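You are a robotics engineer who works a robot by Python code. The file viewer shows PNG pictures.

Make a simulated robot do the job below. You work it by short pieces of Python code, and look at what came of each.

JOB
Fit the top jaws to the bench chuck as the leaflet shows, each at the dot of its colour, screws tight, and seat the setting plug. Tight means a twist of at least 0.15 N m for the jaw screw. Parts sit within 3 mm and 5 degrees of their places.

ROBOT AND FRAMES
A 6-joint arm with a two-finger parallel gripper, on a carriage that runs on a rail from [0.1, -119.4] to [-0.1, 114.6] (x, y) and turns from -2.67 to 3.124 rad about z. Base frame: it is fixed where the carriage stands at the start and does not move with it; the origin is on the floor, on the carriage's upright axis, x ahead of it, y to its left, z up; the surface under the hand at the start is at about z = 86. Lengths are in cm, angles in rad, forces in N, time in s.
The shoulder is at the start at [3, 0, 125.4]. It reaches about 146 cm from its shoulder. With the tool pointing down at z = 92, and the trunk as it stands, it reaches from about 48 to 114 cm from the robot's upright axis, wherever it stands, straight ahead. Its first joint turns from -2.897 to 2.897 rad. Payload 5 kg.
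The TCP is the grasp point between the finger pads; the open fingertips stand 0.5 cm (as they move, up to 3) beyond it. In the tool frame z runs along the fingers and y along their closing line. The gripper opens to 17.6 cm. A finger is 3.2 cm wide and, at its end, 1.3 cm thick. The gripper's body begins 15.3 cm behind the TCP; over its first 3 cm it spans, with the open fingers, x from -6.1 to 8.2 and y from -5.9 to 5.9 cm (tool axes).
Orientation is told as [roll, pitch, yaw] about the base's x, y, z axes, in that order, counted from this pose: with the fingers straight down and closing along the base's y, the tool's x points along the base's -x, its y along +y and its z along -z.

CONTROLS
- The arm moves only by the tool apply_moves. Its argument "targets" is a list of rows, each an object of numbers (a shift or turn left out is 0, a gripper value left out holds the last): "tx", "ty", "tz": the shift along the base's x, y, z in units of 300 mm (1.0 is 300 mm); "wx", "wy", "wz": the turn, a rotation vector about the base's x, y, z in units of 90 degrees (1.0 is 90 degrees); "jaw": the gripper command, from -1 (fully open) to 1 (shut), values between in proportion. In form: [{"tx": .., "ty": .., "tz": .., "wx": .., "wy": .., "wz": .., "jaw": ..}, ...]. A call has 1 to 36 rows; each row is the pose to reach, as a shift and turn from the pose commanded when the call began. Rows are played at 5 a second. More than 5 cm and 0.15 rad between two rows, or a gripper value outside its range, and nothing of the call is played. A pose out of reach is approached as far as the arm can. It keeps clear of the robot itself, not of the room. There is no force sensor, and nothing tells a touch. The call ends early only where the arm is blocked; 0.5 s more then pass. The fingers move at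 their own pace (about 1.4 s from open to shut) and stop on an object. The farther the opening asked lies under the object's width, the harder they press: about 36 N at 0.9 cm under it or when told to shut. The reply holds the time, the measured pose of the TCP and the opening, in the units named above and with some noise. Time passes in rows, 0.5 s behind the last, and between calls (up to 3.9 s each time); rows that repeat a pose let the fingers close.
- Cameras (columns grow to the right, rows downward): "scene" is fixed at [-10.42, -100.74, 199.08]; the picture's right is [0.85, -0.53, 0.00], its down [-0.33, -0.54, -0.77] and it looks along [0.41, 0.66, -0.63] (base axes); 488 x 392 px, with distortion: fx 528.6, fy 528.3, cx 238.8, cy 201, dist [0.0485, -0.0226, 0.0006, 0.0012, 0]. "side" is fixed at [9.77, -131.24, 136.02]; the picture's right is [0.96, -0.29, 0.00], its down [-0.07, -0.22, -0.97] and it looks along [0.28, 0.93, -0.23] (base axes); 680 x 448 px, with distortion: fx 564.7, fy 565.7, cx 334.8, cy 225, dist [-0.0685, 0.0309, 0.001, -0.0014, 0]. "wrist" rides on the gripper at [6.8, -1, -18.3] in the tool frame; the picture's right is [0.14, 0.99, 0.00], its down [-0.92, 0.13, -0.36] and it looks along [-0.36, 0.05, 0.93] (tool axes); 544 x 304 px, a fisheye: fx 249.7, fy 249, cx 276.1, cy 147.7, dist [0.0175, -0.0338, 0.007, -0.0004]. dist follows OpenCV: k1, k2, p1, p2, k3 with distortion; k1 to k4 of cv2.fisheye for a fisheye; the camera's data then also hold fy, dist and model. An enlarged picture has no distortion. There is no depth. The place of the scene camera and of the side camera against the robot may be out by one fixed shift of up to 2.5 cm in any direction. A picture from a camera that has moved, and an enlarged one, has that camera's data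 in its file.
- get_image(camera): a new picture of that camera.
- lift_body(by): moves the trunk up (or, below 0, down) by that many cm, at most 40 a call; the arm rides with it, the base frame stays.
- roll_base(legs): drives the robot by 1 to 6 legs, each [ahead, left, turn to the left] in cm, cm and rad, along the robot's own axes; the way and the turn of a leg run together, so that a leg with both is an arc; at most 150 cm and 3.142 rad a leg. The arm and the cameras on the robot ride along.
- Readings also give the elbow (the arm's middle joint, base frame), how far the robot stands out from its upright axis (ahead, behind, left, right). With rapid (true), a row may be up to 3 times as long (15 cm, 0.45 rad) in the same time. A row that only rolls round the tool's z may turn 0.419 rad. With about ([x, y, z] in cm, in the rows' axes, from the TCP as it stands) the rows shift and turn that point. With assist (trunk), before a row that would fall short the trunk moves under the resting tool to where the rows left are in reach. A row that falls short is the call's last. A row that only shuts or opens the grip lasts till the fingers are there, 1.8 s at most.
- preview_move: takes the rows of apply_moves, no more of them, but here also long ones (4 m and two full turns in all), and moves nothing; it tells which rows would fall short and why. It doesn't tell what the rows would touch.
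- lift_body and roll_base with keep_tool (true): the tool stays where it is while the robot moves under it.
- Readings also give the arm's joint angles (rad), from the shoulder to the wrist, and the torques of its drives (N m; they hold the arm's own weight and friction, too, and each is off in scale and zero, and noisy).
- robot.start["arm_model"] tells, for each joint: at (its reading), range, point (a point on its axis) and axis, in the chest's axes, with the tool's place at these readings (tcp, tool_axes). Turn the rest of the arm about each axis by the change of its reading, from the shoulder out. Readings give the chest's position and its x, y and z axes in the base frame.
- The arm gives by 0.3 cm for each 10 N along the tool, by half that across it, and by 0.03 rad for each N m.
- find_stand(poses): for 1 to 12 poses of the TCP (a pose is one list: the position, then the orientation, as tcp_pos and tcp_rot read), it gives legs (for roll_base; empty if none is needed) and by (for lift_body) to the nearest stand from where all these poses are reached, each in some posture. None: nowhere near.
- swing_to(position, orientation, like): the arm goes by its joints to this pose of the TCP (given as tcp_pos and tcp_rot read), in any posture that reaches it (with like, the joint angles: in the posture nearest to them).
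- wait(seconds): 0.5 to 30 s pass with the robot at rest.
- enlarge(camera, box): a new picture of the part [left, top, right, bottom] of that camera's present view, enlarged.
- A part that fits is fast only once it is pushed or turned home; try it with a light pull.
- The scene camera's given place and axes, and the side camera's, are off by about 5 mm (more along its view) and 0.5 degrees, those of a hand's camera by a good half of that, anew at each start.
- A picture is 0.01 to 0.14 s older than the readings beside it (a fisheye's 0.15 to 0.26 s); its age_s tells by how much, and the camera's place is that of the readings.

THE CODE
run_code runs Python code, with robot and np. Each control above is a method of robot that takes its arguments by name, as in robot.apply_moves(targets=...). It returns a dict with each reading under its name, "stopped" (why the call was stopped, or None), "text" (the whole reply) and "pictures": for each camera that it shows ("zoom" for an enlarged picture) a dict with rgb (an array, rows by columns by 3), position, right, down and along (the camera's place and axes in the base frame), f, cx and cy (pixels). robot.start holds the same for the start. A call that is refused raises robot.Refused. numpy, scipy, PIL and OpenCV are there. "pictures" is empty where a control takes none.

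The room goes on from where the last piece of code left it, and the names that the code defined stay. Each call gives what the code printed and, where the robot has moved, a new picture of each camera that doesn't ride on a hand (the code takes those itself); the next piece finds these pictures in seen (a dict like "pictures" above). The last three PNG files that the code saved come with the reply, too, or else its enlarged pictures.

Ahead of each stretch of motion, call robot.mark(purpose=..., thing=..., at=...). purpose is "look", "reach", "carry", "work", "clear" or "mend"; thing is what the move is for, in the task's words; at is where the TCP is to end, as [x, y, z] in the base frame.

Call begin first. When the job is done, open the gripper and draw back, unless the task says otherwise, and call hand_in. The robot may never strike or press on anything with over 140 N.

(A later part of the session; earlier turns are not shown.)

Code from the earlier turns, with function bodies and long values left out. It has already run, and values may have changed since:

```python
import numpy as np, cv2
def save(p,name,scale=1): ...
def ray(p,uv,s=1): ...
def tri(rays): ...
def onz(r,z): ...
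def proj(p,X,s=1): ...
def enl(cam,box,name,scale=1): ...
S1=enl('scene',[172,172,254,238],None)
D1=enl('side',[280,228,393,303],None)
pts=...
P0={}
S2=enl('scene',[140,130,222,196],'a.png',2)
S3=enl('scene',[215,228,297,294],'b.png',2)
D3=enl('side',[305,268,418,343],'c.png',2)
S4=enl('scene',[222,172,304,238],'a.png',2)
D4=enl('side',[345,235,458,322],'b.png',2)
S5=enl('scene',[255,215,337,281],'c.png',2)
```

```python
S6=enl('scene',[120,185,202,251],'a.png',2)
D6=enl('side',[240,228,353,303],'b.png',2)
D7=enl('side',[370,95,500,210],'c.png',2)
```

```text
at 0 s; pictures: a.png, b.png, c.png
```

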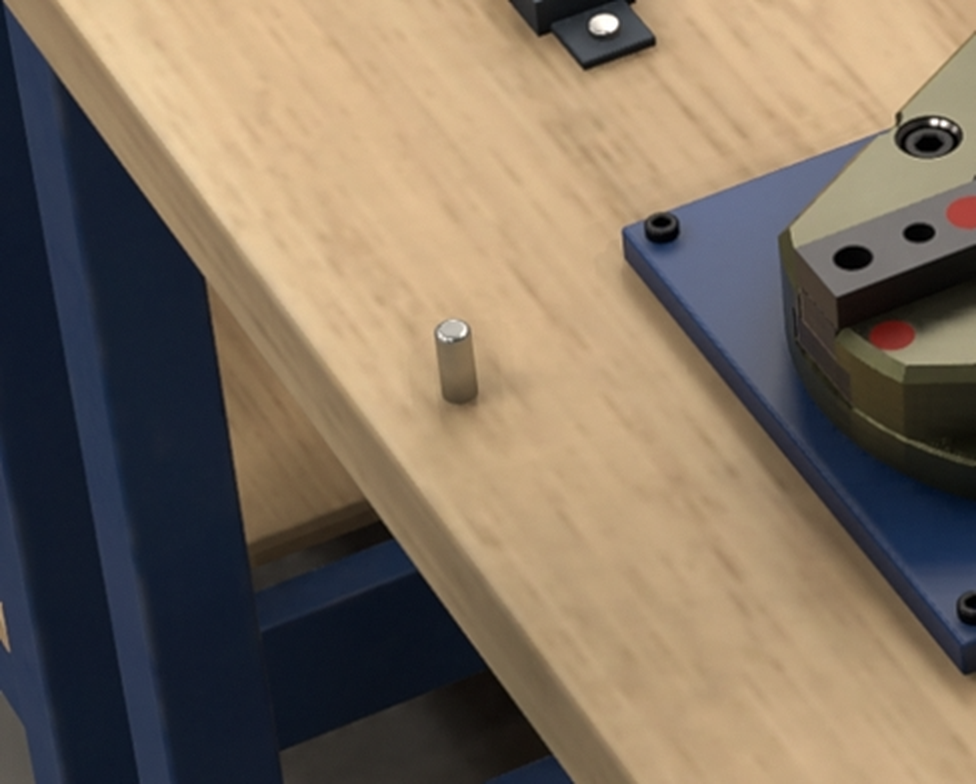

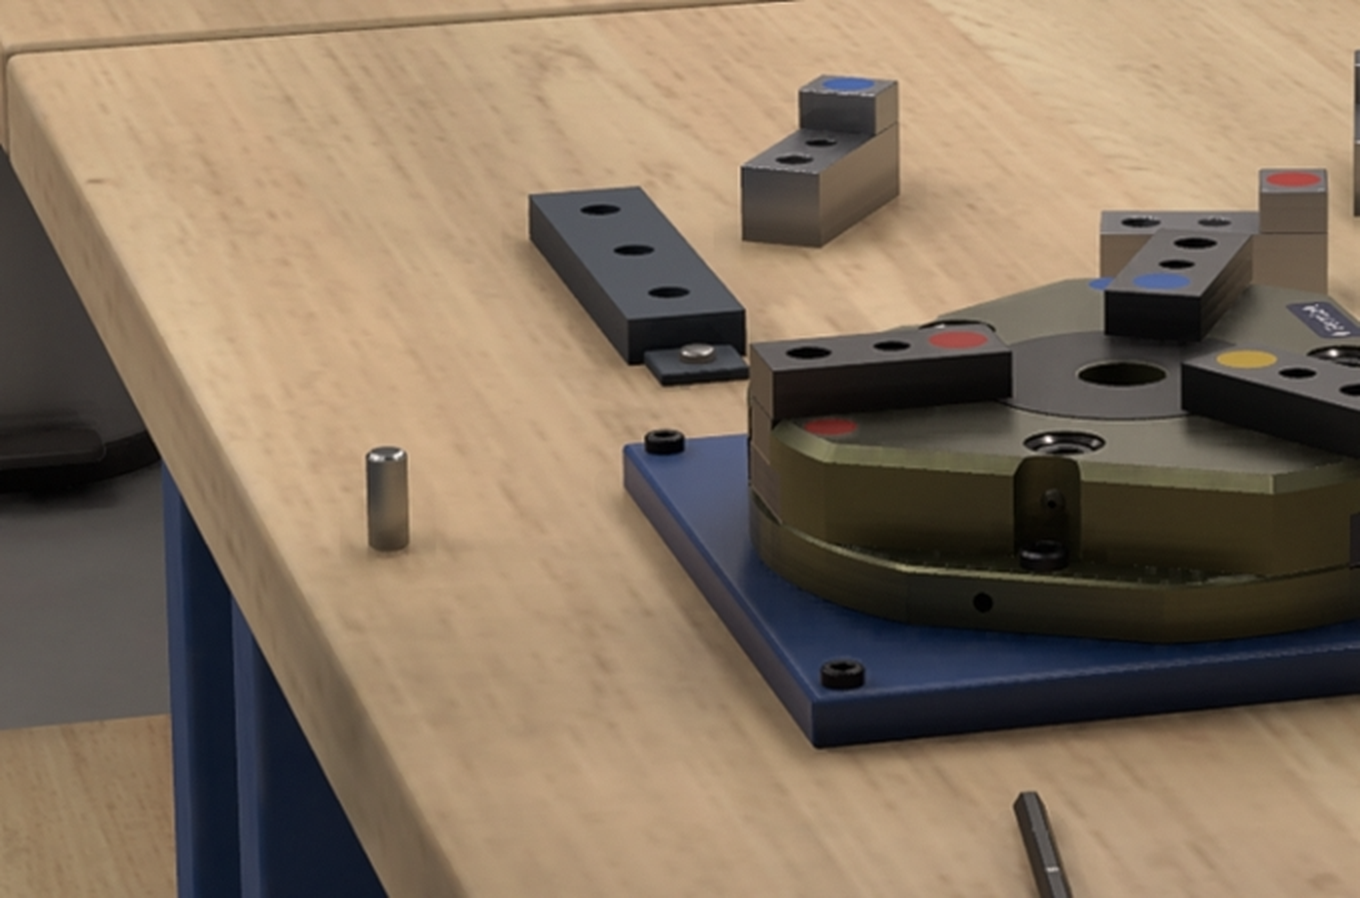

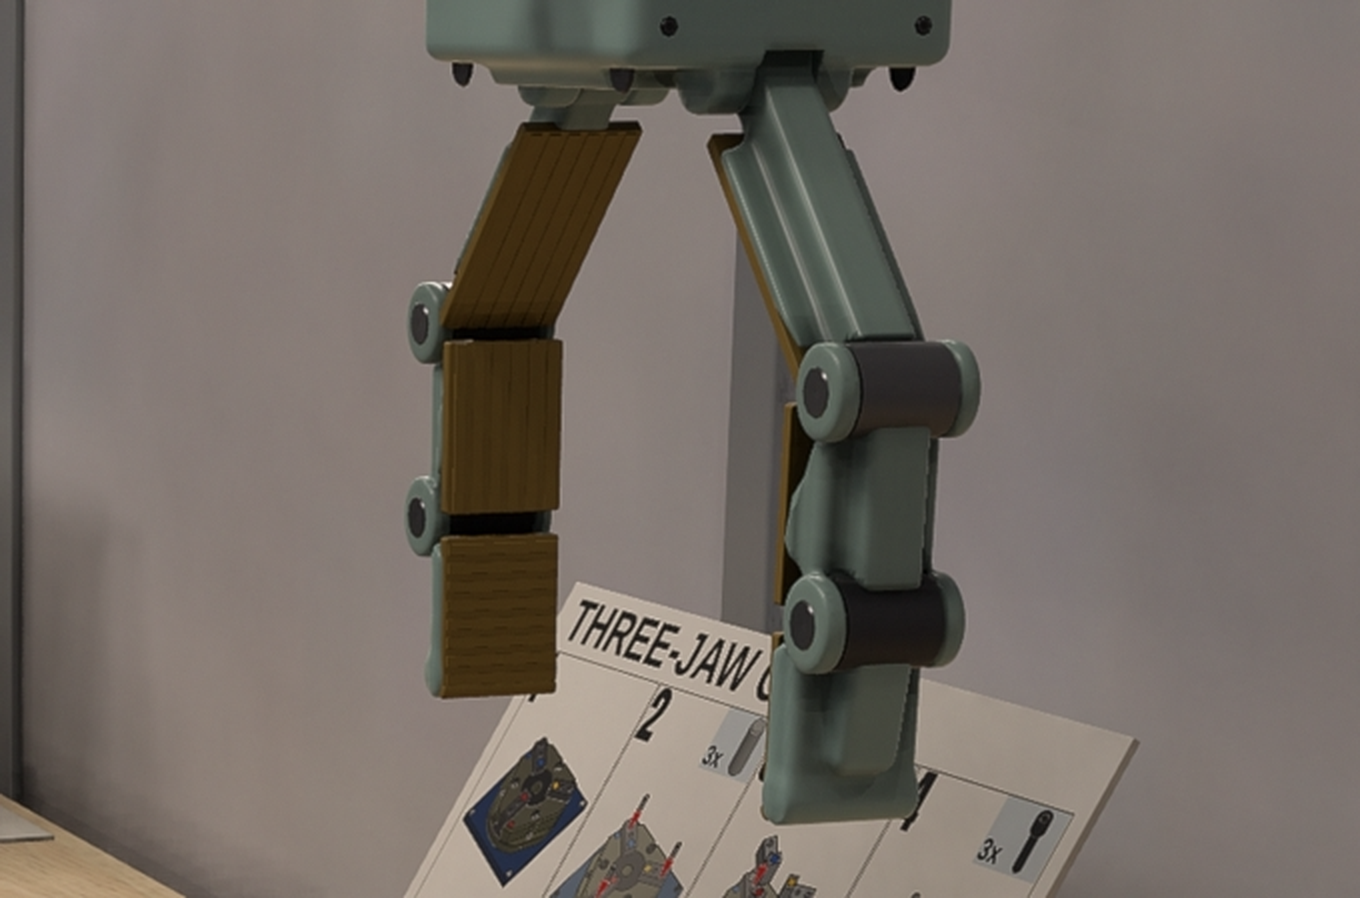

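```python
obs={} # name -> list of (pic, uv, scale)
def add(n,*a):
    obs.setdefault(n,[]).extend(a)
for k,(a,b) in pts.items(): add(k,(S1,a,2),(D1,b,2))
add('pinA',(S6,(453,329),2),(D6,(387,454),2)); add('pinA_b',(S6,(460,394),2),(D6,(389,544),2))
add('pinB',(S4,(382,241),2),(D4,(514,294),2)); add('pinB_b',(S4,(381,303),2),(D4,(513,371),2))
add('pinC_r',(S4,(169,177),2),(D4,(342,285),2))
add('s1',(S3,(147,617),2),(D3,(142,449),2)); add('s1_b',(S3,(149,728),2),(D3,(144,636),2))
add('s2',(S4,(477,559),2),(D4,(488,415),2)); add('s2_b',(S4,(473,665),2),(D4,(486,552),2))
add('s3',(S5,(551,464),2),(D4,(837,659),2)); add('s3_b',(S5,(541,571),2),(D4,(832,813),2))
add('plug',(S4,(597,231),2),(D4,(663,145),2))
for n,a,b in [('Jbd',(367,256),(369,84)),('Jbi',(358,327),(340,142)),('Jbo',(348,364),(314,159)),
 ('Jrd',(835,386),(813,179)),('Jri',(767,430),(735,221)),('Jro',(703,439),(660,221)),
 ('Jyd',(837,131),(915,57)),('Jyi',(851,199),(914,114)),('Jyo',(863,233),(915,132))]: add(n,(S2,a,2),(D1,b,2))
add('key_l',(S3,(54,236),2),(D3,(247,320),2)); add('key_s',(S3,(310,442),2),(D3,(457,473),2))
add('rk1',(S3,(557,208),2),(D3,(831,317),2));add('rk2',(S3,(655,313),2),(D3,(906,388),2));add('rk3',(S3,(757,422),2),(D3,(987,465),2))
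add('pk1',(S2,(188,451),2),(D1,(120,209),2));add('pk2',(S2,(251,524),2),(D1,(154,250),2));add('pk3',(S2,(314,600),2),(D1,(189,292),2))
add('blk',(S5,(521,228),2),(D4,(896,568),2))
for k,v in obs.items():
    x,e=tri([ray(*o) for o in v]);P0[k]=x;print(k,x,np.round(e,2))
W1=enl('wrist',[340,20,450,130],'a.png',2); print({k:v for k,v in W1.items() if k!='rgb'})
W2=enl('wrist',[450,80,520,150],'b.png',2); print({k:v for k,v in W2.items() if k!='rgb'})
S7=enl('scene',[300,160,400,260],'c.png',2)
```

```text
ro [45.919 18.435 90.137] [0.5 0.5]
ri [47.949 18.429 90.138] [0.5 0.5]
rd [49.586 18.434 90.126] [0.49 0.49]
bo [57.613 25.279 90.037] [0.52 0.52]
bi [56.569 23.485 90.071] [0.49 0.49]
bd [55.725 21.997 90.097] [0.52 0.52]
yo [57.489 11.636 90.19 ] [0.5 0.5]
yi [56.489 13.424 90.176] [0.49 0.49]
yd [55.691 14.87  90.149] [0.49 0.49]
c [53.655 18.405 88.961] [0.5 0.5]
pl_s1 [44.411 27.808 85.363] [0.54 0.54]
pl_s2 [44.332  9.089 85.534] [0.48 0.48]
pl_s3 [62.867  9.056 85.473] [0.5 0.5]
pinA [37.072 25.867 86.172] [0.51 0.51]
pinA_b [37.024 25.78  83.883] [0.53 0.53]
pinB [69.821 18.298 86.213] [0.51 0.51]
pinB_b [69.847 18.314 83.876] [0.51 0.51]
pinC_r [67.431 26.226 84.348] [0.54 0.54]
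s1 [ 40.378 -13.034  88.041] [0.43 0.43]
s1_b [ 40.355 -13.091  84.202] [0.44 0.44]
s2 [63.254  3.601 87.861] [0.47 0.47]
s2_b [63.223  3.527 84.101] [0.49 0.49]
s3 [ 64.283 -15.756  88.018] [0.46 0.46]
s3_b [ 64.277 -15.802  84.248] [0.45 0.45]
plug [69.865  7.9   93.49 ] [0.47 0.47]
Jbd [56.099 55.06  86.985] [0.59 0.59]
Jbi [54.758 53.204 85.804] [0.58 0.58]
Jbo [53.565 51.481 85.827] [0.57 0.57]
Jrd [65.149 40.686 87.129] [0.55 0.55]
Jri [63.032 41.249 85.93 ] [0.58 0.58]
Jro [61.075 41.861 85.934] [0.55 0.55]
Jyd [72.47  53.543 86.987] [0.58 0.58]
Jyi [71.687 51.295 85.853] [0.58 0.58]
Jyo [71.061 49.381 85.831] [0.58 0.58]
key_l [46.784  2.48  84.467] [0.48 0.48]
key_s [48.538 -7.289 84.434] [0.45 0.45]
rk1 [57.587 -4.863 85.998] [0.47 0.47]
rk2 [57.526 -9.422 86.079] [0.46 0.46]
rk3 [ 57.506 -13.938  86.108] [0.45 0.45]
pk1 [47.764 51.075 84.9  ] [0.58 0.58]
pk2 [47.756 46.498 84.927] [0.56 0.56]
pk3 [47.7  41.9  84.98] [0.57 0.57]
blk [69.772 -7.341 86.745] [0.48 0.48]
{'position': array([ 49.62, -38.57, 137.45]), 'right': array([-0.139,  0.99 , -0.001]), 'down': array([0.923, 0.13 , 0.363]), 'along': array([ 0.359,  0.05 , -0.932]), 'f': 790.8, 'cx': -207.1, 'cy': 577.2, 'age_s': 0.168}
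{'position': array([ 49.62, -38.57, 137.45]), 'right': array([-0.139,  0.99 , -0.001]), 'down': array([0.923, 0.13 , 0.363]), 'along': array([ 0.359,  0.05 , -0.932]), 'f': 722.2, 'cx': -603.2, 'cy': 426.4, 'age_s': 0.168}
at 0 s; pictures: a.png, b.png, c.png
```

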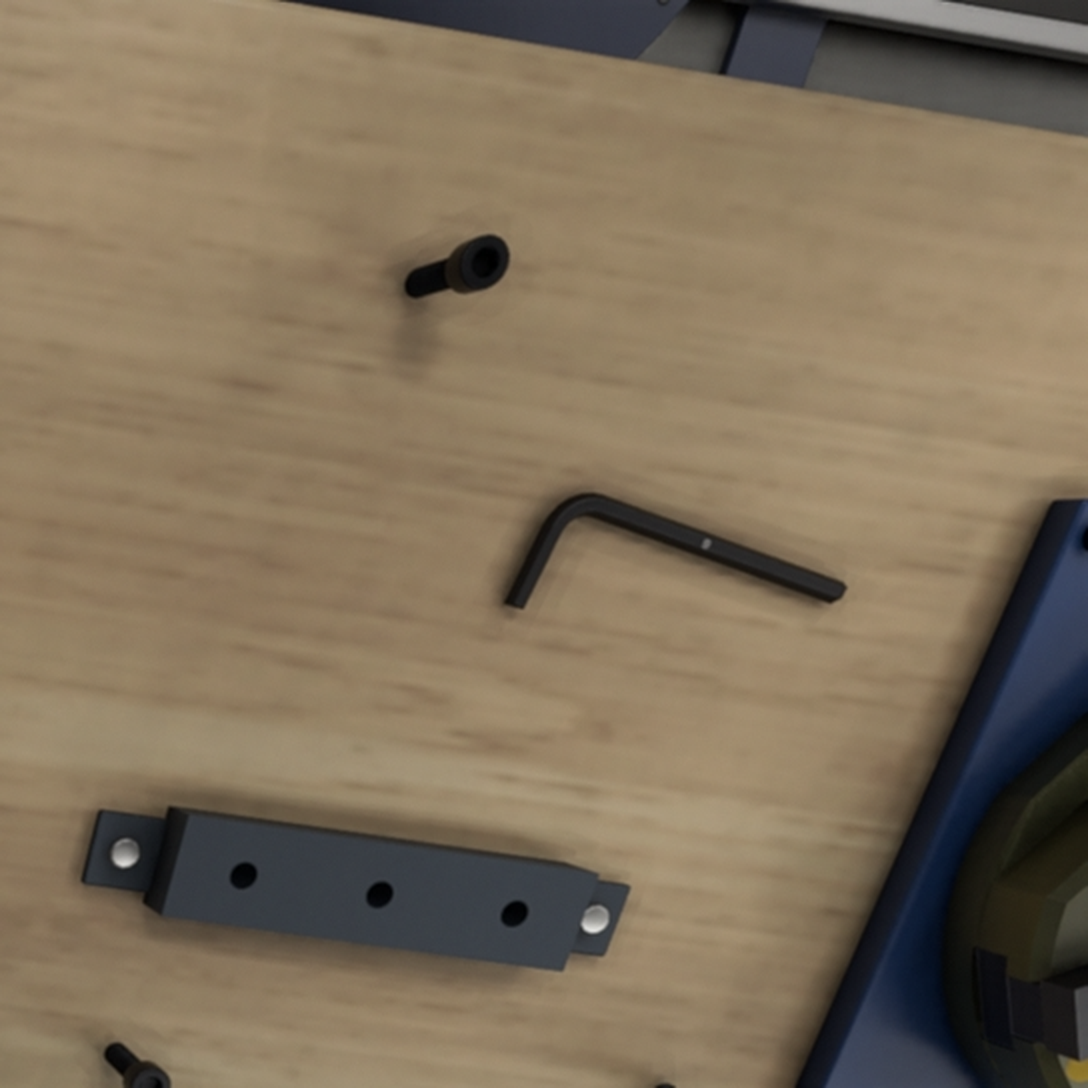

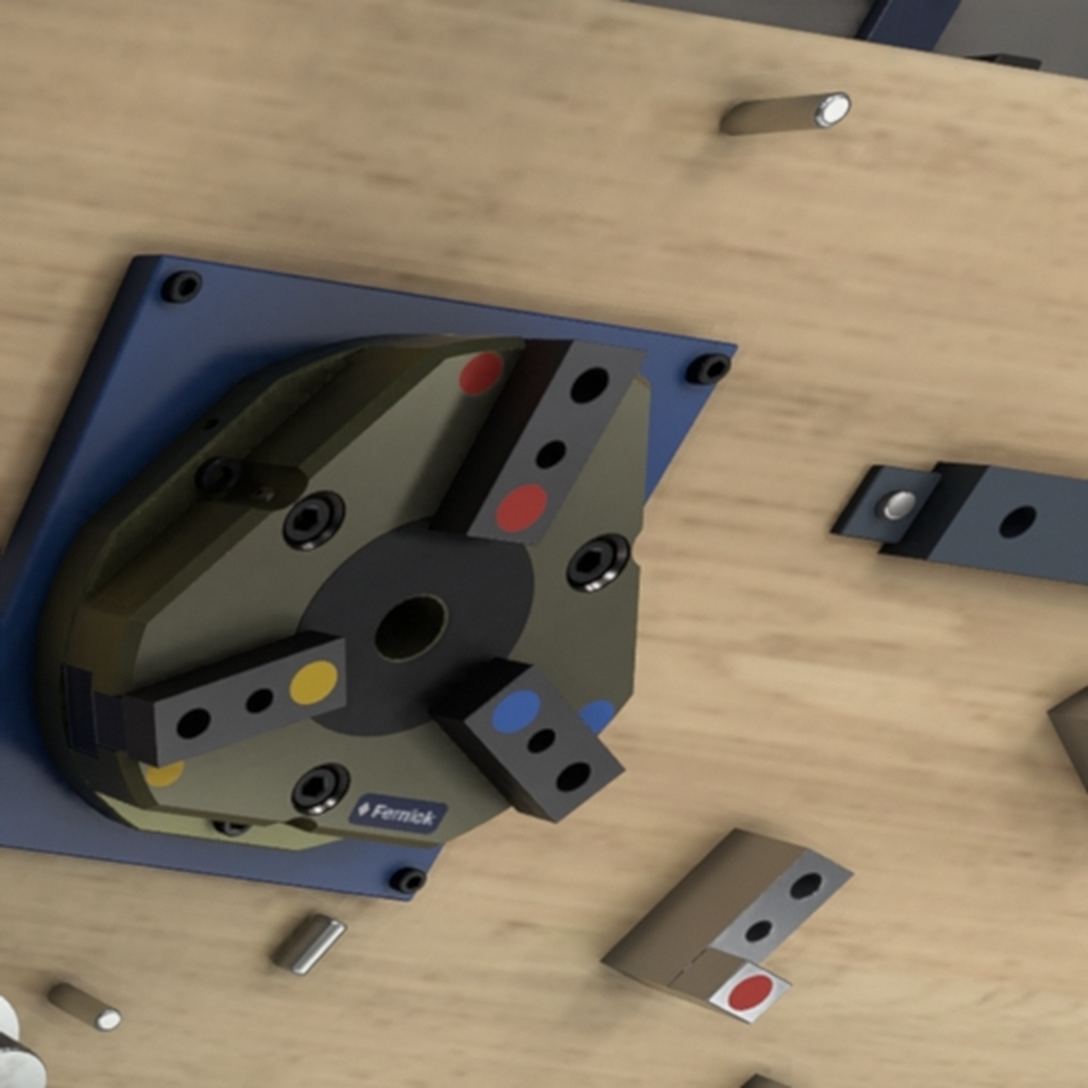

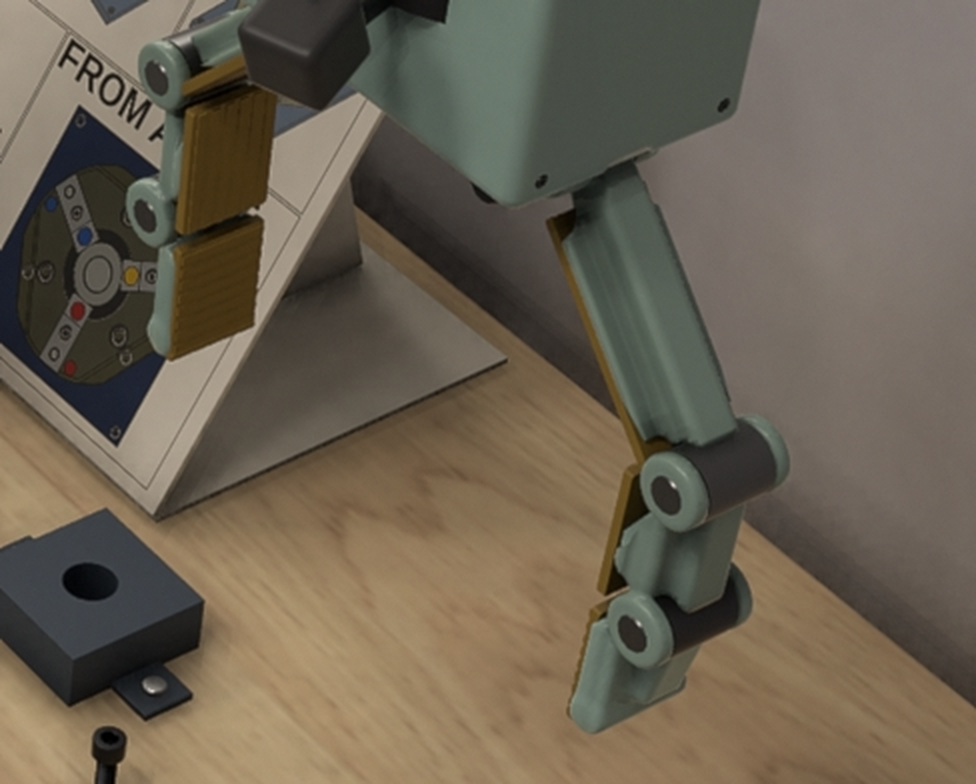

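```python
rs=[robot.get_image(camera='wrist') for i in range(6)]
print(rs[0].keys()); print(rs[0]['text'])
for r in rs: print(r.get('t'),r.get('tcp_pos'),r.get('tcp_rot'),r.get('grip_width'),r.get('joint torques'),r['pictures']['wrist']['position'],r['pictures']['wrist']['along'])
print(np.abs(rs[0]['pictures']['wrist']['rgb'].astype(float)-rs[1]['pictures']['wrist']['rgb']).mean())
poses=[[37,26,90,0,0,0],[70,18,90,0,0,0],[46,18,95,0,0,0],[72,52,90,0,0,0],[55,53,90,0,0,0],[40,-13,90,0,0,0],[64,-16,90,0,0,0],[46,-3,90,0,0,0]]
print(robot.find_stand(poses=poses))
```

```text
dict_keys(['stopped', 'text', 'taken', 'pictures'])
taken
None None None None None [ 49.62 -38.57 137.45] [ 0.359  0.05  -0.932]
None None None None None [ 49.62 -38.57 137.45] [ 0.359  0.05  -0.932]
None None None None None [ 49.62 -38.57 137.45] [ 0.359  0.05  -0.932]
None None None None None [ 49.62 -38.57 137.45] [ 0.359  0.05  -0.932]
None None None None None [ 49.62 -38.57 137.45] [ 0.359  0.05  -0.932]
None None None None None [ 49.62 -38.57 137.45] [ 0.359  0.05  -0.932]
1.3680300245098038
{'stopped': None, 'text': 'legs: [[0.0, 0.0, 0.524]]\nby: -20.0', 'legs': [[0.0, 0.0, 0.524]], 'by': -20.0, 'pictures': {}}
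at 0 s; pictures: scene, side
```

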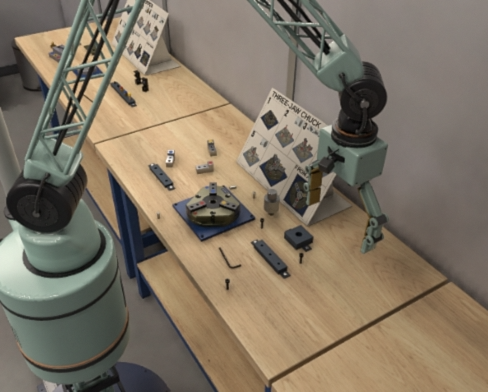

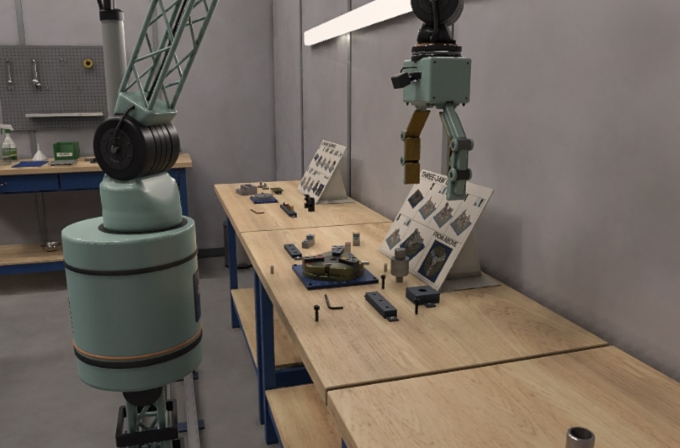

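```python
lib=r'''
import numpy as np, cv2
from scipy import ndimage as ndi
from scipy.optimize import least_squares
from scipy.spatial.transform import Rotation as Rot
from PIL import Image, ImageDraw
def pm(p):
    return np.array([p['right'],p['down'],p['along']],float)
def projN(p,X):
    X=np.asarray(X,float); c=(X-np.array(p['position']))@pm(p).T
    return np.stack([p['cx']+p['f']*c[...,0]/c[...,2],p['cy']+p['f']*c[...,1]/c[...,2]],-1)
def samp(img,uv):
    uv=np.asarray(uv)
    return np.stack([ndi.map_coordinates(img[...,k],[uv[...,1],uv[...,0]],order=3,mode='nearest') for k in range(img.shape[2])],-1)
def ray1(p,uv):
    d=pm(p).T@np.array([(uv[0]-p['cx'])/p['f'],(uv[1]-p['cy'])/p['f'],1.0])
    return np.array(p['position'],float),d/np.linalg.norm(d)
def onz1(p,uv,z):
    o,d=ray1(p,uv); return o+d*(z-o[2])/d[2]
def fitcirc(p,uv,z,r,dr=0.3,sign=None,arc=None,it=3,fixr=False):
    """circle lying level at height z near pixel uv. returns pixel of its centre, radius, rms (cm)"""
    img=p['rgb'].astype(float); c=onz1(p,uv,z)
    th=np.linspace(0,2*np.pi,72,endpoint=False) if arc is None else np.linspace(arc[0],arc[1],48)
    e=np.stack([np.cos(th),np.sin(th),0*th],1)
    for k in range(it):
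        rr=np.linspace(r*(1-dr),r*(1+dr),61)
        v=samp(img,projN(p,c+e[:,None,:]*rr[None,:,None]))
        g=np.gradient(ndi.gaussian_filter1d(v,1.5,axis=1),axis=1)
        m=np.linalg.norm(g,axis=2) if sign is None else np.maximum(sign*g.mean(2),0)
        j=m.argmax(1); R=np.zeros(len(th))
        for i in range(len(th)):
            w=np.maximum(m[i]-0.6*m[i,j[i]],0); lab,_=ndi.label(w>0); w=w*(lab==lab[j[i]])
            R[i]=(w@rr)/max(w.sum(),1e-9) if w.sum()>0 else r
        Q=(c+e*R[:,None])[:,:2]
        if fixr: s=least_squares(lambda x:np.linalg.norm(Q-x[:2],axis=1)-r,[c[0],c[1]],loss='cauchy',f_scale=0.012)
        else: s=least_squares(lambda x:np.linalg.norm(Q-x[:2],axis=1)-x[2],[c[0],c[1],r],loss='cauchy',f_scale=0.012); r=s.x[2]
        c=np.array([s.x[0],s.x[1],z]); dr=max(dr*0.75,0.15)
    return projN(p,c),r,float(np.median(np.abs(s.fun)))
'''
open('lib.py','w').write(lib); exec(lib)
RAD={'o':0.54,'i':0.44,'d':0.72}
def radof(n):
    if n=='c': return 1.1
    if n=='blk': return 1.1
    if n[:2]=='rk': return 0.44
    if n[:2]=='pk': return 0.54
    if len(n)==2 and n[0] in 'rby': return RAD[n[1]]
    if n[0]=='J': return RAD[n[2]]
    return None
for n,uv in [('ro',(589,384)),('ri',(551,454)),('rd',(521,507)),('c',(410,628)),('yd',(313,682)),('yi',(259,700)),('yo',(193,723)),('bd',(516,711)),('bi',(541,740)),('bo',(573,775)),
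             ('pl_s1',(712,369)),('pl_s2',(184,286)),('pk3',(1018,521)),('Jro',(805,885)),('Jri',(758,931)),('Jrd',(750,993)),('pinA',(833,108)),('pinB',(108,1019))]: add(n,(W2,uv,2))
for n,uv in [('s1',(485,260)),('rk3',(244,875)),('rk2',(379,894)),('rk1',(514,913))]: add(n,(W1,uv,2))
OB=[] # (name, camkey, pic, uv, sigma px)
def camkey(p):
    if abs(p['position'][2]-199.08)<.01: return 'scene'
    if abs(p['position'][1]+131.24)<.01: return 'side'
    return 'w0'
for n,v in obs.items():
    for p,uv,s in v:
        uv=(np.array(uv)+.5)/s-.5; r=radof(n); ck=camkey(p); sg=0.7
        if r:
            z=P0[n][2]+(2 if ck=='w0' else 0)
            u2,r2,e=fitcirc(p,uv,z,r,sign=1 if n[-1]!='d' else None)
            print(n,ck,np.round(u2-uv,2),round(r2,3),round(e,3))
            if np.linalg.norm(u2-uv)<1.5 and e<0.03: uv=u2; sg=0.3
        OB.append((n,ck,p,uv,sg))
```

```text
ro scene [-0.11  0.23] 0.525 0.003
ro side [-0.1   0.28] 0.519 0.01
ro w0 [0.11 0.56] 0.512 0.006
ri scene [-0.   0.2] 0.425 0.003
ri side [-0.23  0.36] 0.419 0.007
ri w0 [-0.3  0.1] 0.41 0.005
rd scene [-0.11  0.04] 0.699 0.002
rd side [-0.11 -0.24] 0.708 0.005
rd w0 [-0.01  0.45] 0.712 0.004
bo scene [-0.04  0.19] 0.526 0.006
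bo side [-0.44 -0.03] 0.521 0.011
bo w0 [-0.01  0.79] 0.506 0.008
bi scene [-0.26  0.65] 0.423 0.004
bi side [0.19 0.02] 0.42 0.007
bi w0 [0.02 0.3 ] 0.407 0.007
bd scene [ 0.13 -0.28] 0.708 0.003
bd side [-0.25 -0.1 ] 0.713 0.01
bd w0 [-0.18  0.17] 0.71 0.003
yo scene [0.08 0.34] 0.524 0.004
yo side [-0.54  0.43] 0.519 0.01
yo w0 [0.07 0.15] 0.509 0.005
yi scene [-0.17  0.45] 0.423 0.003
yi side [-0.29  0.41] 0.426 0.007
yi w0 [0.06 0.27] 0.405 0.006
yd scene [-0.11  0.21] 0.714 0.003
yd side [-0.23 -0.11] 0.713 0.006
yd w0 [0.03 0.2 ] 0.713 0.004
c scene [-0.19  0.58] 1.044 0.003
c side [-0.06  0.55] 1.003 0.032
c w0 [-0.38 -0.21] 1.029 0.006
Jbd scene [0.21 0.29] 0.746 0.005
Jbd side [-0.05 -0.27] 0.767 0.012
Jbi scene [0.4  0.23] 0.445 0.01
Jbi side [-0.62  0.37] 0.383 0.005
Jbo scene [-0.01  0.27] 0.534 0.008
Jbo side [-0.22  0.35] 0.506 0.014
Jrd scene [0.04 0.33] 0.745 0.003
Jrd side [0.14 0.  ] 0.751 0.009
Jrd w0 [-0.09 -0.25] 0.732 0.006
Jri scene [ 0.33 -0.08] 0.438 0.008
Jri side [-0.31  0.36] 0.453 0.009
Jri w0 [ 0.06 -0.05] 0.431 0.009
Jro scene [0.06 0.23] 0.525 0.007
Jro side [0.32 0.48] 0.53 0.009
Jro w0 [0.23 0.38] 0.515 0.008
Jyd scene [0.25 0.11] 0.768 0.008
Jyd side [ 0.16 -0.21] 0.766 0.025
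Jyi scene [0.17 0.13] 0.432 0.008
Jyi side [-0.75  0.51] 0.376 0.009
Jyo scene [0.36 0.08] 0.516 0.006
Jyo side [0.   0.31] 0.516 0.013
rk1 scene [ 0.08 -0.12] 0.425 0.003
rk1 side [ 0.05 -0.23] 0.423 0.005
rk1 w0 [0.02 0.29] 0.411 0.003
rk2 scene [ 0.09 -0.06] 0.425 0.002
rk2 side [0.34 0.34] 0.422 0.006
rk2 w0 [0.11 0.27] 0.41 0.004
rk3 scene [ 0.02 -0.03] 0.425 0.003
rk3 side [0.08 0.23] 0.426 0.004
rk3 w0 [-0.46  0.19] 0.411 0.003
pk1 scene [0.29 0.22] 0.552 0.004
pk1 side [0.04 0.22] 0.556 0.008
pk2 scene [-0.15  0.3 ] 0.554 0.004
pk2 side [-0.03 -0.11] 0.549 0.009
pk3 scene [ 0.32 -0.04] 0.556 0.004
pk3 side [-0.23  0.04] 0.548 0.009
pk3 w0 [-0.35  0.38] 0.542 0.007
blk scene [0.17 0.  ] 1.11 0.006
blk side [-0.4   0.37] 1.108 0.011
at 0 s; pictures: none, as the robot has not moved
```

```python
lib2=r'''
R0=np.diag([-1.,1.,-1.])
WC_R=np.array([[0.1388,0.9903,0.0],[-0.9229,0.1296,-0.3627],[-0.3592,0.0496,0.932]])
def orth(M):
    u,s,vt=np.linalg.svd(M); return u@vt
def corr(p,ck,C):
    """corrected copy of a picture's camera data"""
    q=dict(p); M=orth(pm(p)); pos=np.array(p['position'],float)
    if ck in('scene','side'):
        x=C[ck]; pos=pos+C['shift']+x[:3]; M=Rot.from_rotvec(x[3:]).as_matrix()@M
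    else:
        x=C['mount']; pos=pos+M.T@x[:3]; M=Rot.from_rotvec(x[3:]).as_matrix()@M
        if ck in C:
            y=C[ck]; pos=pos+y[:3]; M=Rot.from_rotvec(y[3:]).as_matrix()@M
    q['position']=pos; q['right'],q['down'],q['along']=M
    return q
def BA(OB,P,C0=None,level=(),extra=None,wsig=(0.03,0.0012),verbose=True):
    names=sorted({o[0] for o in OB}); wk=sorted({o[1] for o in OB}-{'scene','side'})
    keys=[('shift',3),('scene',6),('side',6),('mount',6)]+[(k,6) for k in wk]
    sig={'shift':np.ones(3)*1.5,'scene':np.array([.5,.5,.5,.007,.007,.007]),'side':np.array([.5,.5,.5,.007,.007,.007]),'mount':np.array([.25,.25,.3,.004,.004,.004])}
    for k in wk: sig[k]=np.array([wsig[0]]*3+[wsig[1]]*3)
    C0=C0 or {}
    x0=np.concatenate([C0.get(k,np.zeros(n)) for k,n in keys]+[P[n] for n in names])
    idx={n:i for i,n in enumerate(names)}
    grp={}
    for j,(n,ck,p,uv,sg) in enumerate(OB): grp.setdefault(ck,[]).append(j)
    G={}
    for ck,js in grp.items():
        G[ck]=(OB[js[0]][2],np.array([idx[OB[j][0]] for j in js]),np.array([[(OB[j][3][0]-OB[j][2]['cx'])/OB[j][2]['f'],(OB[j][3][1]-OB[j][2]['cy'])/OB[j][2]['f']] for j in js]),np.array([OB[j][2]['f']/OB[j][4] for j in js]),js)
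    def un(x):
        C={};i=0
        for k,n in keys: C[k]=x[i:i+n]; i+=n
        return C,x[i:].reshape(-1,3)
    def res(x):
        C,X=un(x); r=[]
        for ck,(p,ii,m,w,js) in G.items():
            q=corr(p,ck,C); c=(X[ii]-q['position'])@pm(q).T
            r.append(((c[:,:2]/c[:,2:]-m)*w[:,None]).ravel())
        for k,n in keys: r.append(C[k]/sig[k])
        for g,s in level:
            z=np.array([X[idx[n],2] for n in g if n in idx]); r.append((z-z.mean())/s)
        r.append(((X-X0)/5).ravel())
        if extra: r.append(np.asarray(extra(C,{n:X[i] for n,i in idx.items()})))
        return np.concatenate(r)
    X0=un(x0)[1].copy()
    s=least_squares(res,x0,loss='soft_l1',f_scale=2.5,x_scale='jac',max_nfev=60)
    C,X=un(s.x); cov=np.linalg.pinv(s.jac.T@s.jac); Cs,Xs=un(np.sqrt(np.diag(cov)))
    if verbose:
        for k,n in keys: print(k,np.round(C[k],4),'+-',np.round(Cs[k],4))
        i=0
        for ck,(p,ii,m,w,js) in G.items():
            rr=s.fun[i:i+2*len(js)].reshape(-1,2); i+=2*len(js)
            print(ck,'n',len(js),'rms',np.round(np.sqrt((rr**2).mean()),2),[(OB[j][0],np.round(e,1).tolist()) for j,e in zip(js,rr) if np.abs(e).max()>2.5])
    return {k:v.copy() for k,v in C.items()},{n:X[i].copy() for n,i in idx.items()},{n:Xs[i] for n,i in idx.items()}
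'''
open('lib2.py','w').write(lib2); exec(lib2)
LEVEL=[(['ro','ri','rd','bo','bi','bd','yo','yi','yd'],0.005),(['pl_s1','pl_s2','pl_s3'],0.03),(['rk1','rk2','rk3'],0.005),(['pk1','pk2','pk3'],0.005),
(['Jbd','Jrd','Jyd'],0.005),(['Jbi','Jri','Jyi','Jbo','Jro','Jyo'],0.005),(['pinA','pinB'],0.02),(['s1','s2','s3'],0.02),(['pinA_b','pinB_b','s1_b','s2_b','s3_b'],0.05)]
C,P,PS=BA(OB,P0,level=LEVEL)
for n in P: print(n,P[n],PS[n])
```

```text
shift [-1.012 -3.181  0.855] +- [0.598 0.776 0.54 ]
scene [-0.215  0.172  0.534 -0.004 -0.002  0.002] +- [0.37  0.393 0.462 0.003 0.003 0.002]
side [ 0.104 -0.47  -0.42  -0.005  0.004  0.   ] +- [0.365 0.409 0.434 0.001 0.003 0.001]
mount [ 0.3    0.085  0.259  0.004 -0.001 -0.003] +- [0.275 0.239 0.299 0.002 0.002 0.003]
w0 [ 0.002  0.004 -0.002  0.    -0.    -0.   ] +- [0.03  0.03  0.03  0.001 0.001 0.001]
scene n 43 rms 0.36 []
side n 43 rms 0.34 []
w0 n 22 rms 0.32 []
Jbd [55.185 52.792 88.312] [0.393 0.73  0.422]
Jbi [53.846 50.976 87.074] [0.387 0.715 0.428]
Jbo [52.664 49.282 87.074] [0.382 0.701 0.428]
Jrd [64.394 38.598 88.312] [0.382 0.63  0.422]
Jri [62.288 39.211 87.075] [0.378 0.633 0.428]
Jro [60.319 39.802 87.074] [0.374 0.635 0.428]
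Jyd [71.681 51.39  88.311] [0.432 0.737 0.422]
Jyi [70.921 49.265 87.075] [0.425 0.72  0.428]
Jyo [70.311 47.294 87.074] [0.419 0.703 0.428]
bd [55.02  19.986 91.115] [0.322 0.484 0.404]
bi [55.834 21.399 91.115] [0.326 0.493 0.404]
blk [69.388 -9.298 87.484] [0.322 0.343 0.421]
bo [56.866 23.193 91.114] [0.331 0.506 0.404]
c [52.944 16.357 89.919] [0.314 0.462 0.411]
key_l [46.11   0.425 85.275] [0.292 0.38  0.435]
key_s [47.93  -9.344 85.155] [0.281 0.337 0.435]
pinA [36.161 23.637 87.237] [0.335 0.507 0.425]
pinA_b [36.16  23.646 84.885] [0.336 0.513 0.436]
pinB [69.215 16.24  87.233] [0.357 0.48  0.425]
pinB_b [69.273 16.312 84.868] [0.359 0.488 0.437]
pinC_r [66.806 24.241 85.38 ] [0.366 0.544 0.439]
pk1 [46.845 48.829 86.146] [0.378 0.691 0.432]
pk2 [46.843 44.278 86.146] [0.368 0.657 0.432]
pk3 [46.825 39.727 86.147] [0.358 0.622 0.432]
pl_s1 [43.604 25.72  86.385] [0.331 0.523 0.428]
pl_s2 [43.597  6.992 86.396] [0.3   0.408 0.428]
pl_s3 [62.291  7.04  86.382] [0.321 0.421 0.428]
plug [69.37   5.947 94.429] [0.338 0.42  0.393]
rd [48.838 16.383 91.115] [0.31  0.457 0.404]
ri [47.186 16.356 91.114] [0.31  0.456 0.404]
rk1 [57.055 -6.887 86.773] [0.289 0.341 0.424]
rk2 [ 57.047 -11.417  86.773] [0.285 0.323 0.424]
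rk3 [ 57.041 -15.948  86.772] [0.281 0.307 0.423]
ro [45.136 16.35  91.115] [0.31  0.456 0.404]
s1 [ 39.705 -15.128  88.726] [0.28  0.309 0.414]
s1_b [ 39.689 -15.204  84.873] [0.281 0.312 0.435]
s2 [62.723  1.61  88.722] [0.314 0.392 0.415]
s2_b [62.721  1.582 84.899] [0.316 0.395 0.436]
s3 [ 63.882 -17.782  88.721] [0.298 0.31  0.415]
s3_b [ 63.897 -17.797  84.891] [0.301 0.313 0.435]
yd [55.005 12.833 91.115] [0.31  0.438 0.404]
yi [55.817 11.389 91.114] [0.309 0.43  0.404]
yo [56.841  9.61  91.115] [0.308 0.42  0.404]
at 0 s; pictures: none, as the robot has not moved
```

```python
AM=robot.start['arm_model']
def FK(q):
    R=np.eye(3); t=np.zeros(3); pts_=[]
    for i in range(7):
        a=np.array(AM['axis'][i],float); p=np.array(AM['point'][i],float)
        pts_.append(R@p+t)
        if np.linalg.norm(a)<.5: continue
        Ri=Rot.from_rotvec(a/np.linalg.norm(a)*(q[i]-AM['at'][i])).as_matrix()
        t=R@(p-Ri@p)+t; R=R@Ri
    return R@np.array(AM['tcp'])+t, R@orth(np.array(AM['tool_axes']).T), pts_
def IK(pos,Rm,q0,chest):
    J=[0,1,3,4,5,6]
    def f(x):
        q=np.zeros(7);q[J]=x; p,R,_=FK(q)
        return np.r_[p+chest-pos,30*Rot.from_matrix(R@Rm.T).as_rotvec()]
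    s=least_squares(f,np.array(q0)[J]); q=np.zeros(7); q[J]=s.x; return q,np.abs(s.fun).max()
def Rz(a): return Rot.from_rotvec([0,0,a]).as_matrix()
def Ry(a): return Rot.from_rotvec([0,a,0]).as_matrix()
def Rx(a): return Rot.from_rotvec([a,0,0]).as_matrix()
def TR(yaw,pitch=0,roll=0):  # pitch>0: fingers point toward +x of the yawed frame; roll about tool z
    return Rz(yaw)@Ry(-pitch)@R0@Rz(roll)
cur_p=np.array(robot.start['tcp_pos']); cur_R=R0.copy()
def row(p,R,p0,R0_,jaw=None):
    d=(np.array(p)-p0)/30; w=Rot.from_matrix(R@R0_.T).as_rotvec()/(np.pi/2)
    r=dict(tx=d[0],ty=d[1],tz=d[2],wx=w[0],wy=w[1],wz=w[2]); r={k:float(v) for k,v in r.items()}
    if jaw is not None: r['jaw']=float(jaw)
    return r
d2r=np.pi/180
tests={'pinA':([36.2,23.6,89],TR(0)),'pinB':([69.2,16.3,89],TR(0)),'Jb':([53.8,51,89],TR(0.9)),'Jy':([71,49,89],TR(1.2)),'s3':([63.9,-17.8,91],TR(0)),'s1':([39.7,-15,91],TR(0)),
'pinC':([64.5,25,88],TR(-0.4,50*d2r)),'redtilt':([44,16.4,95],TR(0,40*d2r,np.pi*.999)),'redtilt-.5':([44,17.4,95],TR(-0.5,40*d2r,np.pi*.999))}
for yb in (55,65,72):
    print('yb',yb)
    for n,(p,R) in tests.items():
        pp=np.array(p)-[0,yb,0]
        q,e=IK(pp,R,AM['at'],np.array([0,0,125.4]))
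        r=robot.preview_move(targets=[row(pp,R,cur_p,cur_R)])
        print(' ',n,np.round(q,2),round(e,3),r['text'][:260].replace('\n',' | '))
```

```text
yb 55
  pinA [ 0.76  0.76  0.    2.53 -0.   -0.14 -0.76] 0.0 every row is in reach
  pinB [ 0.53  0.88  0.    1.83 -0.    0.43 -0.53] 0.0 every row is in reach
  Jb [ 0.08  0.76  0.    2.41 -0.   -0.03 -0.98] 0.0 every row is in reach
  Jy [ 0.09  0.82  0.    2.03 -0.    0.28 -1.29] 0.0 every row is in reach
  s3 [ 0.87  1.04  0.    1.31 -0.    0.79 -0.87] 0.0 every row is in reach
  s1 [ 1.09  0.88  0.    1.77 -0.    0.49 -1.09] 0.0 every row is in reach
  pinC [ 0.49  1.05  0.    2.53 -0.07 -1.3  -0.04] 0.0 would fall short: row 1 (row 1: the arm can't take that pose from this posture; short by 19.6 cm and 0.559 rad; another posture of the arm reaches the last pose; with assist the robot looks for a place from which the rows are in reach)
  redtilt [ 1.1   0.8   0.    2.57  2.25  0.83 -0.29] 0.0 every row is in reach
  redtilt-.5 [ 0.89  0.85  0.    2.74 -0.27 -1.13 -3.33] 0.0 would fall short: row 1 (row 1: joint 3 at its end (1 is at the shoulder); short by 10.0 cm and 0.977 rad; no clear posture reaches the last pose from here; it does with the tool turned by [0.349, -0.192, 0.332] rad about the base axes; with assist the robot l
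yb 65
  pinA [ 0.89  0.76  0.    2.37  0.    0.01 -0.9 ] 0.0 every row is in reach
  pinB [ 0.63  0.93  0.    1.69 -0.    0.53 -0.63] 0.0 every row is in reach
  Jb [ 0.27  0.76  0.    2.38  0.01  0.   -1.18] 0.0 every row is in reach
  Jy [ 0.23  0.83  0.    2.   -0.    0.31 -1.43] 0.0 every row is in reach
  s3 [ 0.94  1.16  0.    1.01 -0.    0.97 -0.94] 0.0 every row is in reach
  s1 [ 1.14  0.96  0.    1.53 -0.    0.65 -1.14] 0.0 every row is in reach
  pinC [ 0.67  1.02  0.    2.42 -0.22 -1.15 -0.08] 0.0 would fall short: row 1 (row 1: joint 6 at its end (1 is at the shoulder); short by 12.9 cm and 0.384 rad; another posture of the arm reaches the last pose; with assist the robot looks for a place from which the rows are in reach)
  redtilt [ 1.19  0.79  0.    2.38  1.99  0.71 -0.05] 0.0 every row is in reach
  redtilt-.5 [ 1.03  0.8   0.    2.57 -0.43 -0.9  -3.29] 0.0 would fall short: row 1 (row 1: joint 4 at its end (1 is at the shoulder); short by 9.2 cm and 0.855 rad; the last pose is in reach with the trunk moved by 5.0 cm; with assist the robot looks for a place from which the rows are in reach)
yb 72
  pinA [ 0.97  0.78  0.    2.25  0.    0.12 -0.97] 0.0 every row is in reach
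  pinB [ 0.7   0.97  0.    1.57 -0.    0.6  -0.7 ] 0.0 every row is in reach
  Jb [ 0.39  0.77  0.    2.33  0.    0.05 -1.29] 0.0 every row is in reach
  Jy [ 0.33  0.85  0.    1.95 -0.    0.34 -1.53] 0.0 every row is in reach
  s3 [ 0.97  1.29  0.    0.7  -0.    1.16 -0.97] 0.0 every row is in reach
  s1 [ 1.17  1.04  0.    1.33 -0.    0.78 -1.17] 0.0 every row is in reach
  pinC [ 0.77  1.    0.    2.32 -0.33 -1.04 -0.08] 0.0 would fall short: row 1 (row 1: joint 6 at its end (1 is at the shoulder); short by 12.1 cm and 0.349 rad; another posture of the arm reaches the last pose; with assist the robot looks for a place from which the rows are in reach)
  redtilt [1.23 0.81 0.   2.24 1.8  0.67 0.14] 0.0 every row is in reach
  redtilt-.5 [ 1.11  0.79  0.    2.44 -0.55 -0.78 -3.22] 0.0 would fall short: row 1 (row 1: joint 4 at its end (1 is at the shoulder); short by 10.8 cm and 0.908 rad; another posture of the arm reaches the last pose; with assist the robot looks for a place from which the rows are in reach)
at 0 s; pictures: scene, side
```

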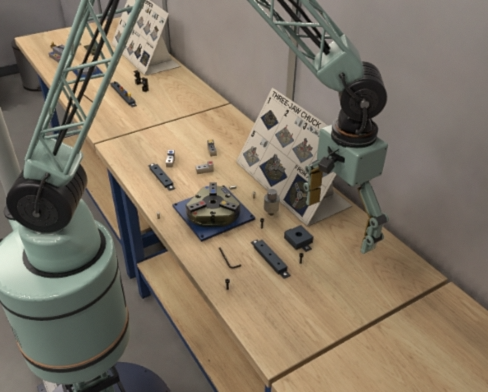

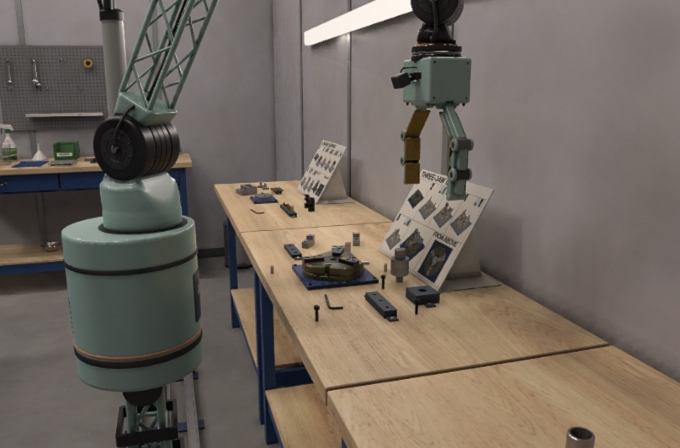

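```python
tests={'pinA':([36.2,23.6,89],TR(0),None),'Jb':([53.8,51,89],TR(0.9),None),'red':([45,16.4,95],TR(0),None),'s3':([63.9,-17.8,91],TR(0),None),
'pinC':([63.8,25.5,87],TR(-0.4,50*d2r),[.7,1,0,2.3,-.3,-1,0]),
'blue':([55.5,24,95],TR(-0.52,40*d2r,np.pi),[.7,.7,0,2.3,-.3,-.6,3]),
'red0':([43.5,16.4,95],TR(0,40*d2r,np.pi),[.7,.7,0,2.3,-1,-.6,3]),
'red-90':([45,18,95],TR(-np.pi/2,40*d2r,np.pi),[.7,.7,0,2.3,1,-.6,-3]),
'yel30':([55.5,9,95],TR(0.52,40*d2r,np.pi),[.7,.7,0,2.3,-1,-.6,3]),
}
for yb,dz in ((66,0),(66,-12),(66,-18),(70,-18)):
    print('yb',yb,dz)
    for n,(p,R,q0) in tests.items():
        q,e=IK(np.array(p),R,q0 or AM['at'],np.array([0,yb,125.4+dz]))
        print('  ',n,np.round(q,2),round(e,3))
```

```text
yb 66 0
   pinA [ 0.91  0.76  0.    2.35  0.    0.02 -0.91] 0.0
   Jb [ 0.29  0.76  0.    2.37  0.    0.01 -1.19] 0.0
   red [ 0.87  0.71  0.    2.11 -0.    0.32 -0.87] 0.0
   s3 [ 0.94  1.18  0.    0.97 -0.    0.99 -0.94] 0.0
   pinC [ 0.69  1.04  0.    2.41 -0.24 -1.17 -0.09] 0.0
   blue [ 0.75  0.8   0.    2.51 -0.19 -0.86  3.09] 0.0
   red0 [ 1.2   0.8   0.    2.37 -1.18 -0.71  3.11] 0.0
   red-90 [ 0.56  0.79  0.    2.44  0.92 -0.75 -3.03] 0.0
   yel30 [ 1.11  0.9   0.    1.85 -2.04 -0.8   3.7 ] 0.0
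yb 66 -12
   pinA [ 0.91  0.54  0.    2.34  0.    0.26 -0.91] 0.0
   Jb [ 0.29  0.54  0.    2.36  0.    0.24 -1.19] 0.0
   red [ 0.87  0.54  0.    2.07 -0.    0.53 -0.87] 0.0
   s3 [ 0.94  1.07  0.    0.94 -0.    1.13 -0.94] 0.0
   pinC [ 0.69  0.8   0.    2.47 -0.26 -0.99 -0.04] 0.0
   blue [ 0.75  0.54  0.    2.51 -0.26 -0.6   3.18] 0.0
   red0 [ 1.2   0.57  0.    2.36 -1.46 -0.65  3.47] 0.0
   red-90 [ 0.56  0.55  0.    2.43  1.18 -0.63 -3.37] 0.0
   yel30 [ 1.11  0.74  0.    1.85 -2.16 -0.88  3.88] 0.0
yb 66 -18
   pinA [ 0.91  0.44  0.    2.31 -0.    0.39 -0.91] 0.0
   Jb [ 0.29  0.44  0.    2.33 -0.    0.38 -1.19] 0.0
   red [ 0.87  0.47  0.    2.03 -0.    0.64 -0.87] 0.0
   s3 [ 0.94  1.03  0.    0.9  -0.    1.21 -0.94] 0.0
   pinC [ 0.69  0.67  0.    2.47 -0.29 -0.88 -0.  ] 0.0
   blue [ 0.75  0.42  0.    2.48 -0.33 -0.46  3.27] 0.0
   red0 [ 1.2   0.47  0.    2.34 -1.63 -0.64  3.68] 0.0
   red-90 [ 0.56  0.44  0.    2.41  1.38 -0.59 -3.6 ] 0.0
   yel30 [ 1.11  0.67  0.    1.83 -2.22 -0.94  3.98] 0.0
yb 70 -18
   pinA [ 0.95  0.47  0.    2.24 -0.    0.43 -0.95] 0.0
   Jb [ 0.36  0.45  0.    2.3  -0.    0.39 -1.26] 0.0
   red [ 0.91  0.5   0.    1.96 -0.    0.68 -0.91] 0.0
   s3 [ 0.96  1.11  0.    0.72 -0.    1.31 -0.96] 0.0
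   pinC [ 0.75  0.68  0.    2.42 -0.36 -0.83  0.02] 0.0
   blue [ 0.81  0.44  0.    2.42 -0.45 -0.43  3.33] 0.0
   red0 [ 1.23  0.5   0.    2.26 -1.72 -0.66  3.76] 0.0
   red-90 [ 0.63  0.46  0.    2.36  1.35 -0.56 -3.65] 0.0
   yel30 [ 1.13  0.71  0.    1.74 -2.26 -0.98  4.02] 0.0
at 0 s; pictures: none, as the robot has not moved
```

```python
LOG=[]
def show(r):
    LOG.append(r)
    print({k:r.get(k) for k in ('t','stopped','tcp_pos','tcp_rot','grip_width','joint angles','joint torques')})
def fish_px(X,w):
    """pixel in the plain fisheye picture of the world point X"""
    c=pm(w)@(np.array(X)-np.array(w['position'])); r=np.hypot(c[0],c[1]); th=np.arctan2(r,c[2]); k=w['dist']
    td=th*(1+k[0]*th**2+k[1]*th**4+k[2]*th**6+k[3]*th**8)
    return np.array([w['cx']+w['f']*td*c[0]/r,w['cy']+w['fy']*td*c[1]/r])
def wz(X,half=45,name=None,scale=2,w=None):
    w=w or robot.get_image(camera='wrist')['pictures']['wrist']
    u=fish_px(X,corr(w,'wx',C)); hy=half*304/544
    l=np.clip(u[0]-half,0,544-2*half); t=np.clip(u[1]-hy,0,304-2*hy)
    return enl('wrist',[l,t,l+2*half,t+2*hy],name,scale)
robot.mark(purpose='reach',thing='first pin',at=[36.2,23.6,89.5])
r=robot.roll_base(legs=[[0,68,0]]); show(r); print(r['text'])
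w1=robot.get_image(camera='wrist')['pictures']['wrist']; save(w1,'a.png',2)
```

```text
{'t': 4.1, 'stopped': None, 'tcp_pos': [55.89, 27.92, 119.27], 'tcp_rot': [0.001, 0.0, -0.013], 'grip_width': 17.58, 'joint angles': [0.613, 0.405, 0.0, 1.974, 0.0, 0.763, -0.611], 'joint torques': [-2.82, -43.32, 2.23, -18.09, 0.44, 0.14, -0.07]}
t: 4.1
tcp_pos: [55.89, 27.92, 119.27]
tcp_rot: [0.001, 0.0, -0.013]
grip_width: 17.58
joint angles: [0.613, 0.405, 0.0, 1.974, 0.0, 0.763, -0.611]
joint torques: [-2.82, -43.32, 2.23, -18.09, 0.44, 0.14, -0.07]
elbow: [27.2, 48.92, 183.58]
trunk travel left (down, up): [-22.1, 12.9]
robot x, y, heading: [-0.17, 66.33, -0.011]
stands out: [63.8, 24.7, 71.4, 209.0]
chest position: [-0.11, 66.33, 125.42]
chest axes: [[0.9999, -0.0145, 0.0002], [0.0145, 0.9999, 0.0001], [-0.0002, -0.0001, 1.0]]
at 4 s; pictures: scene, side, a.png
```

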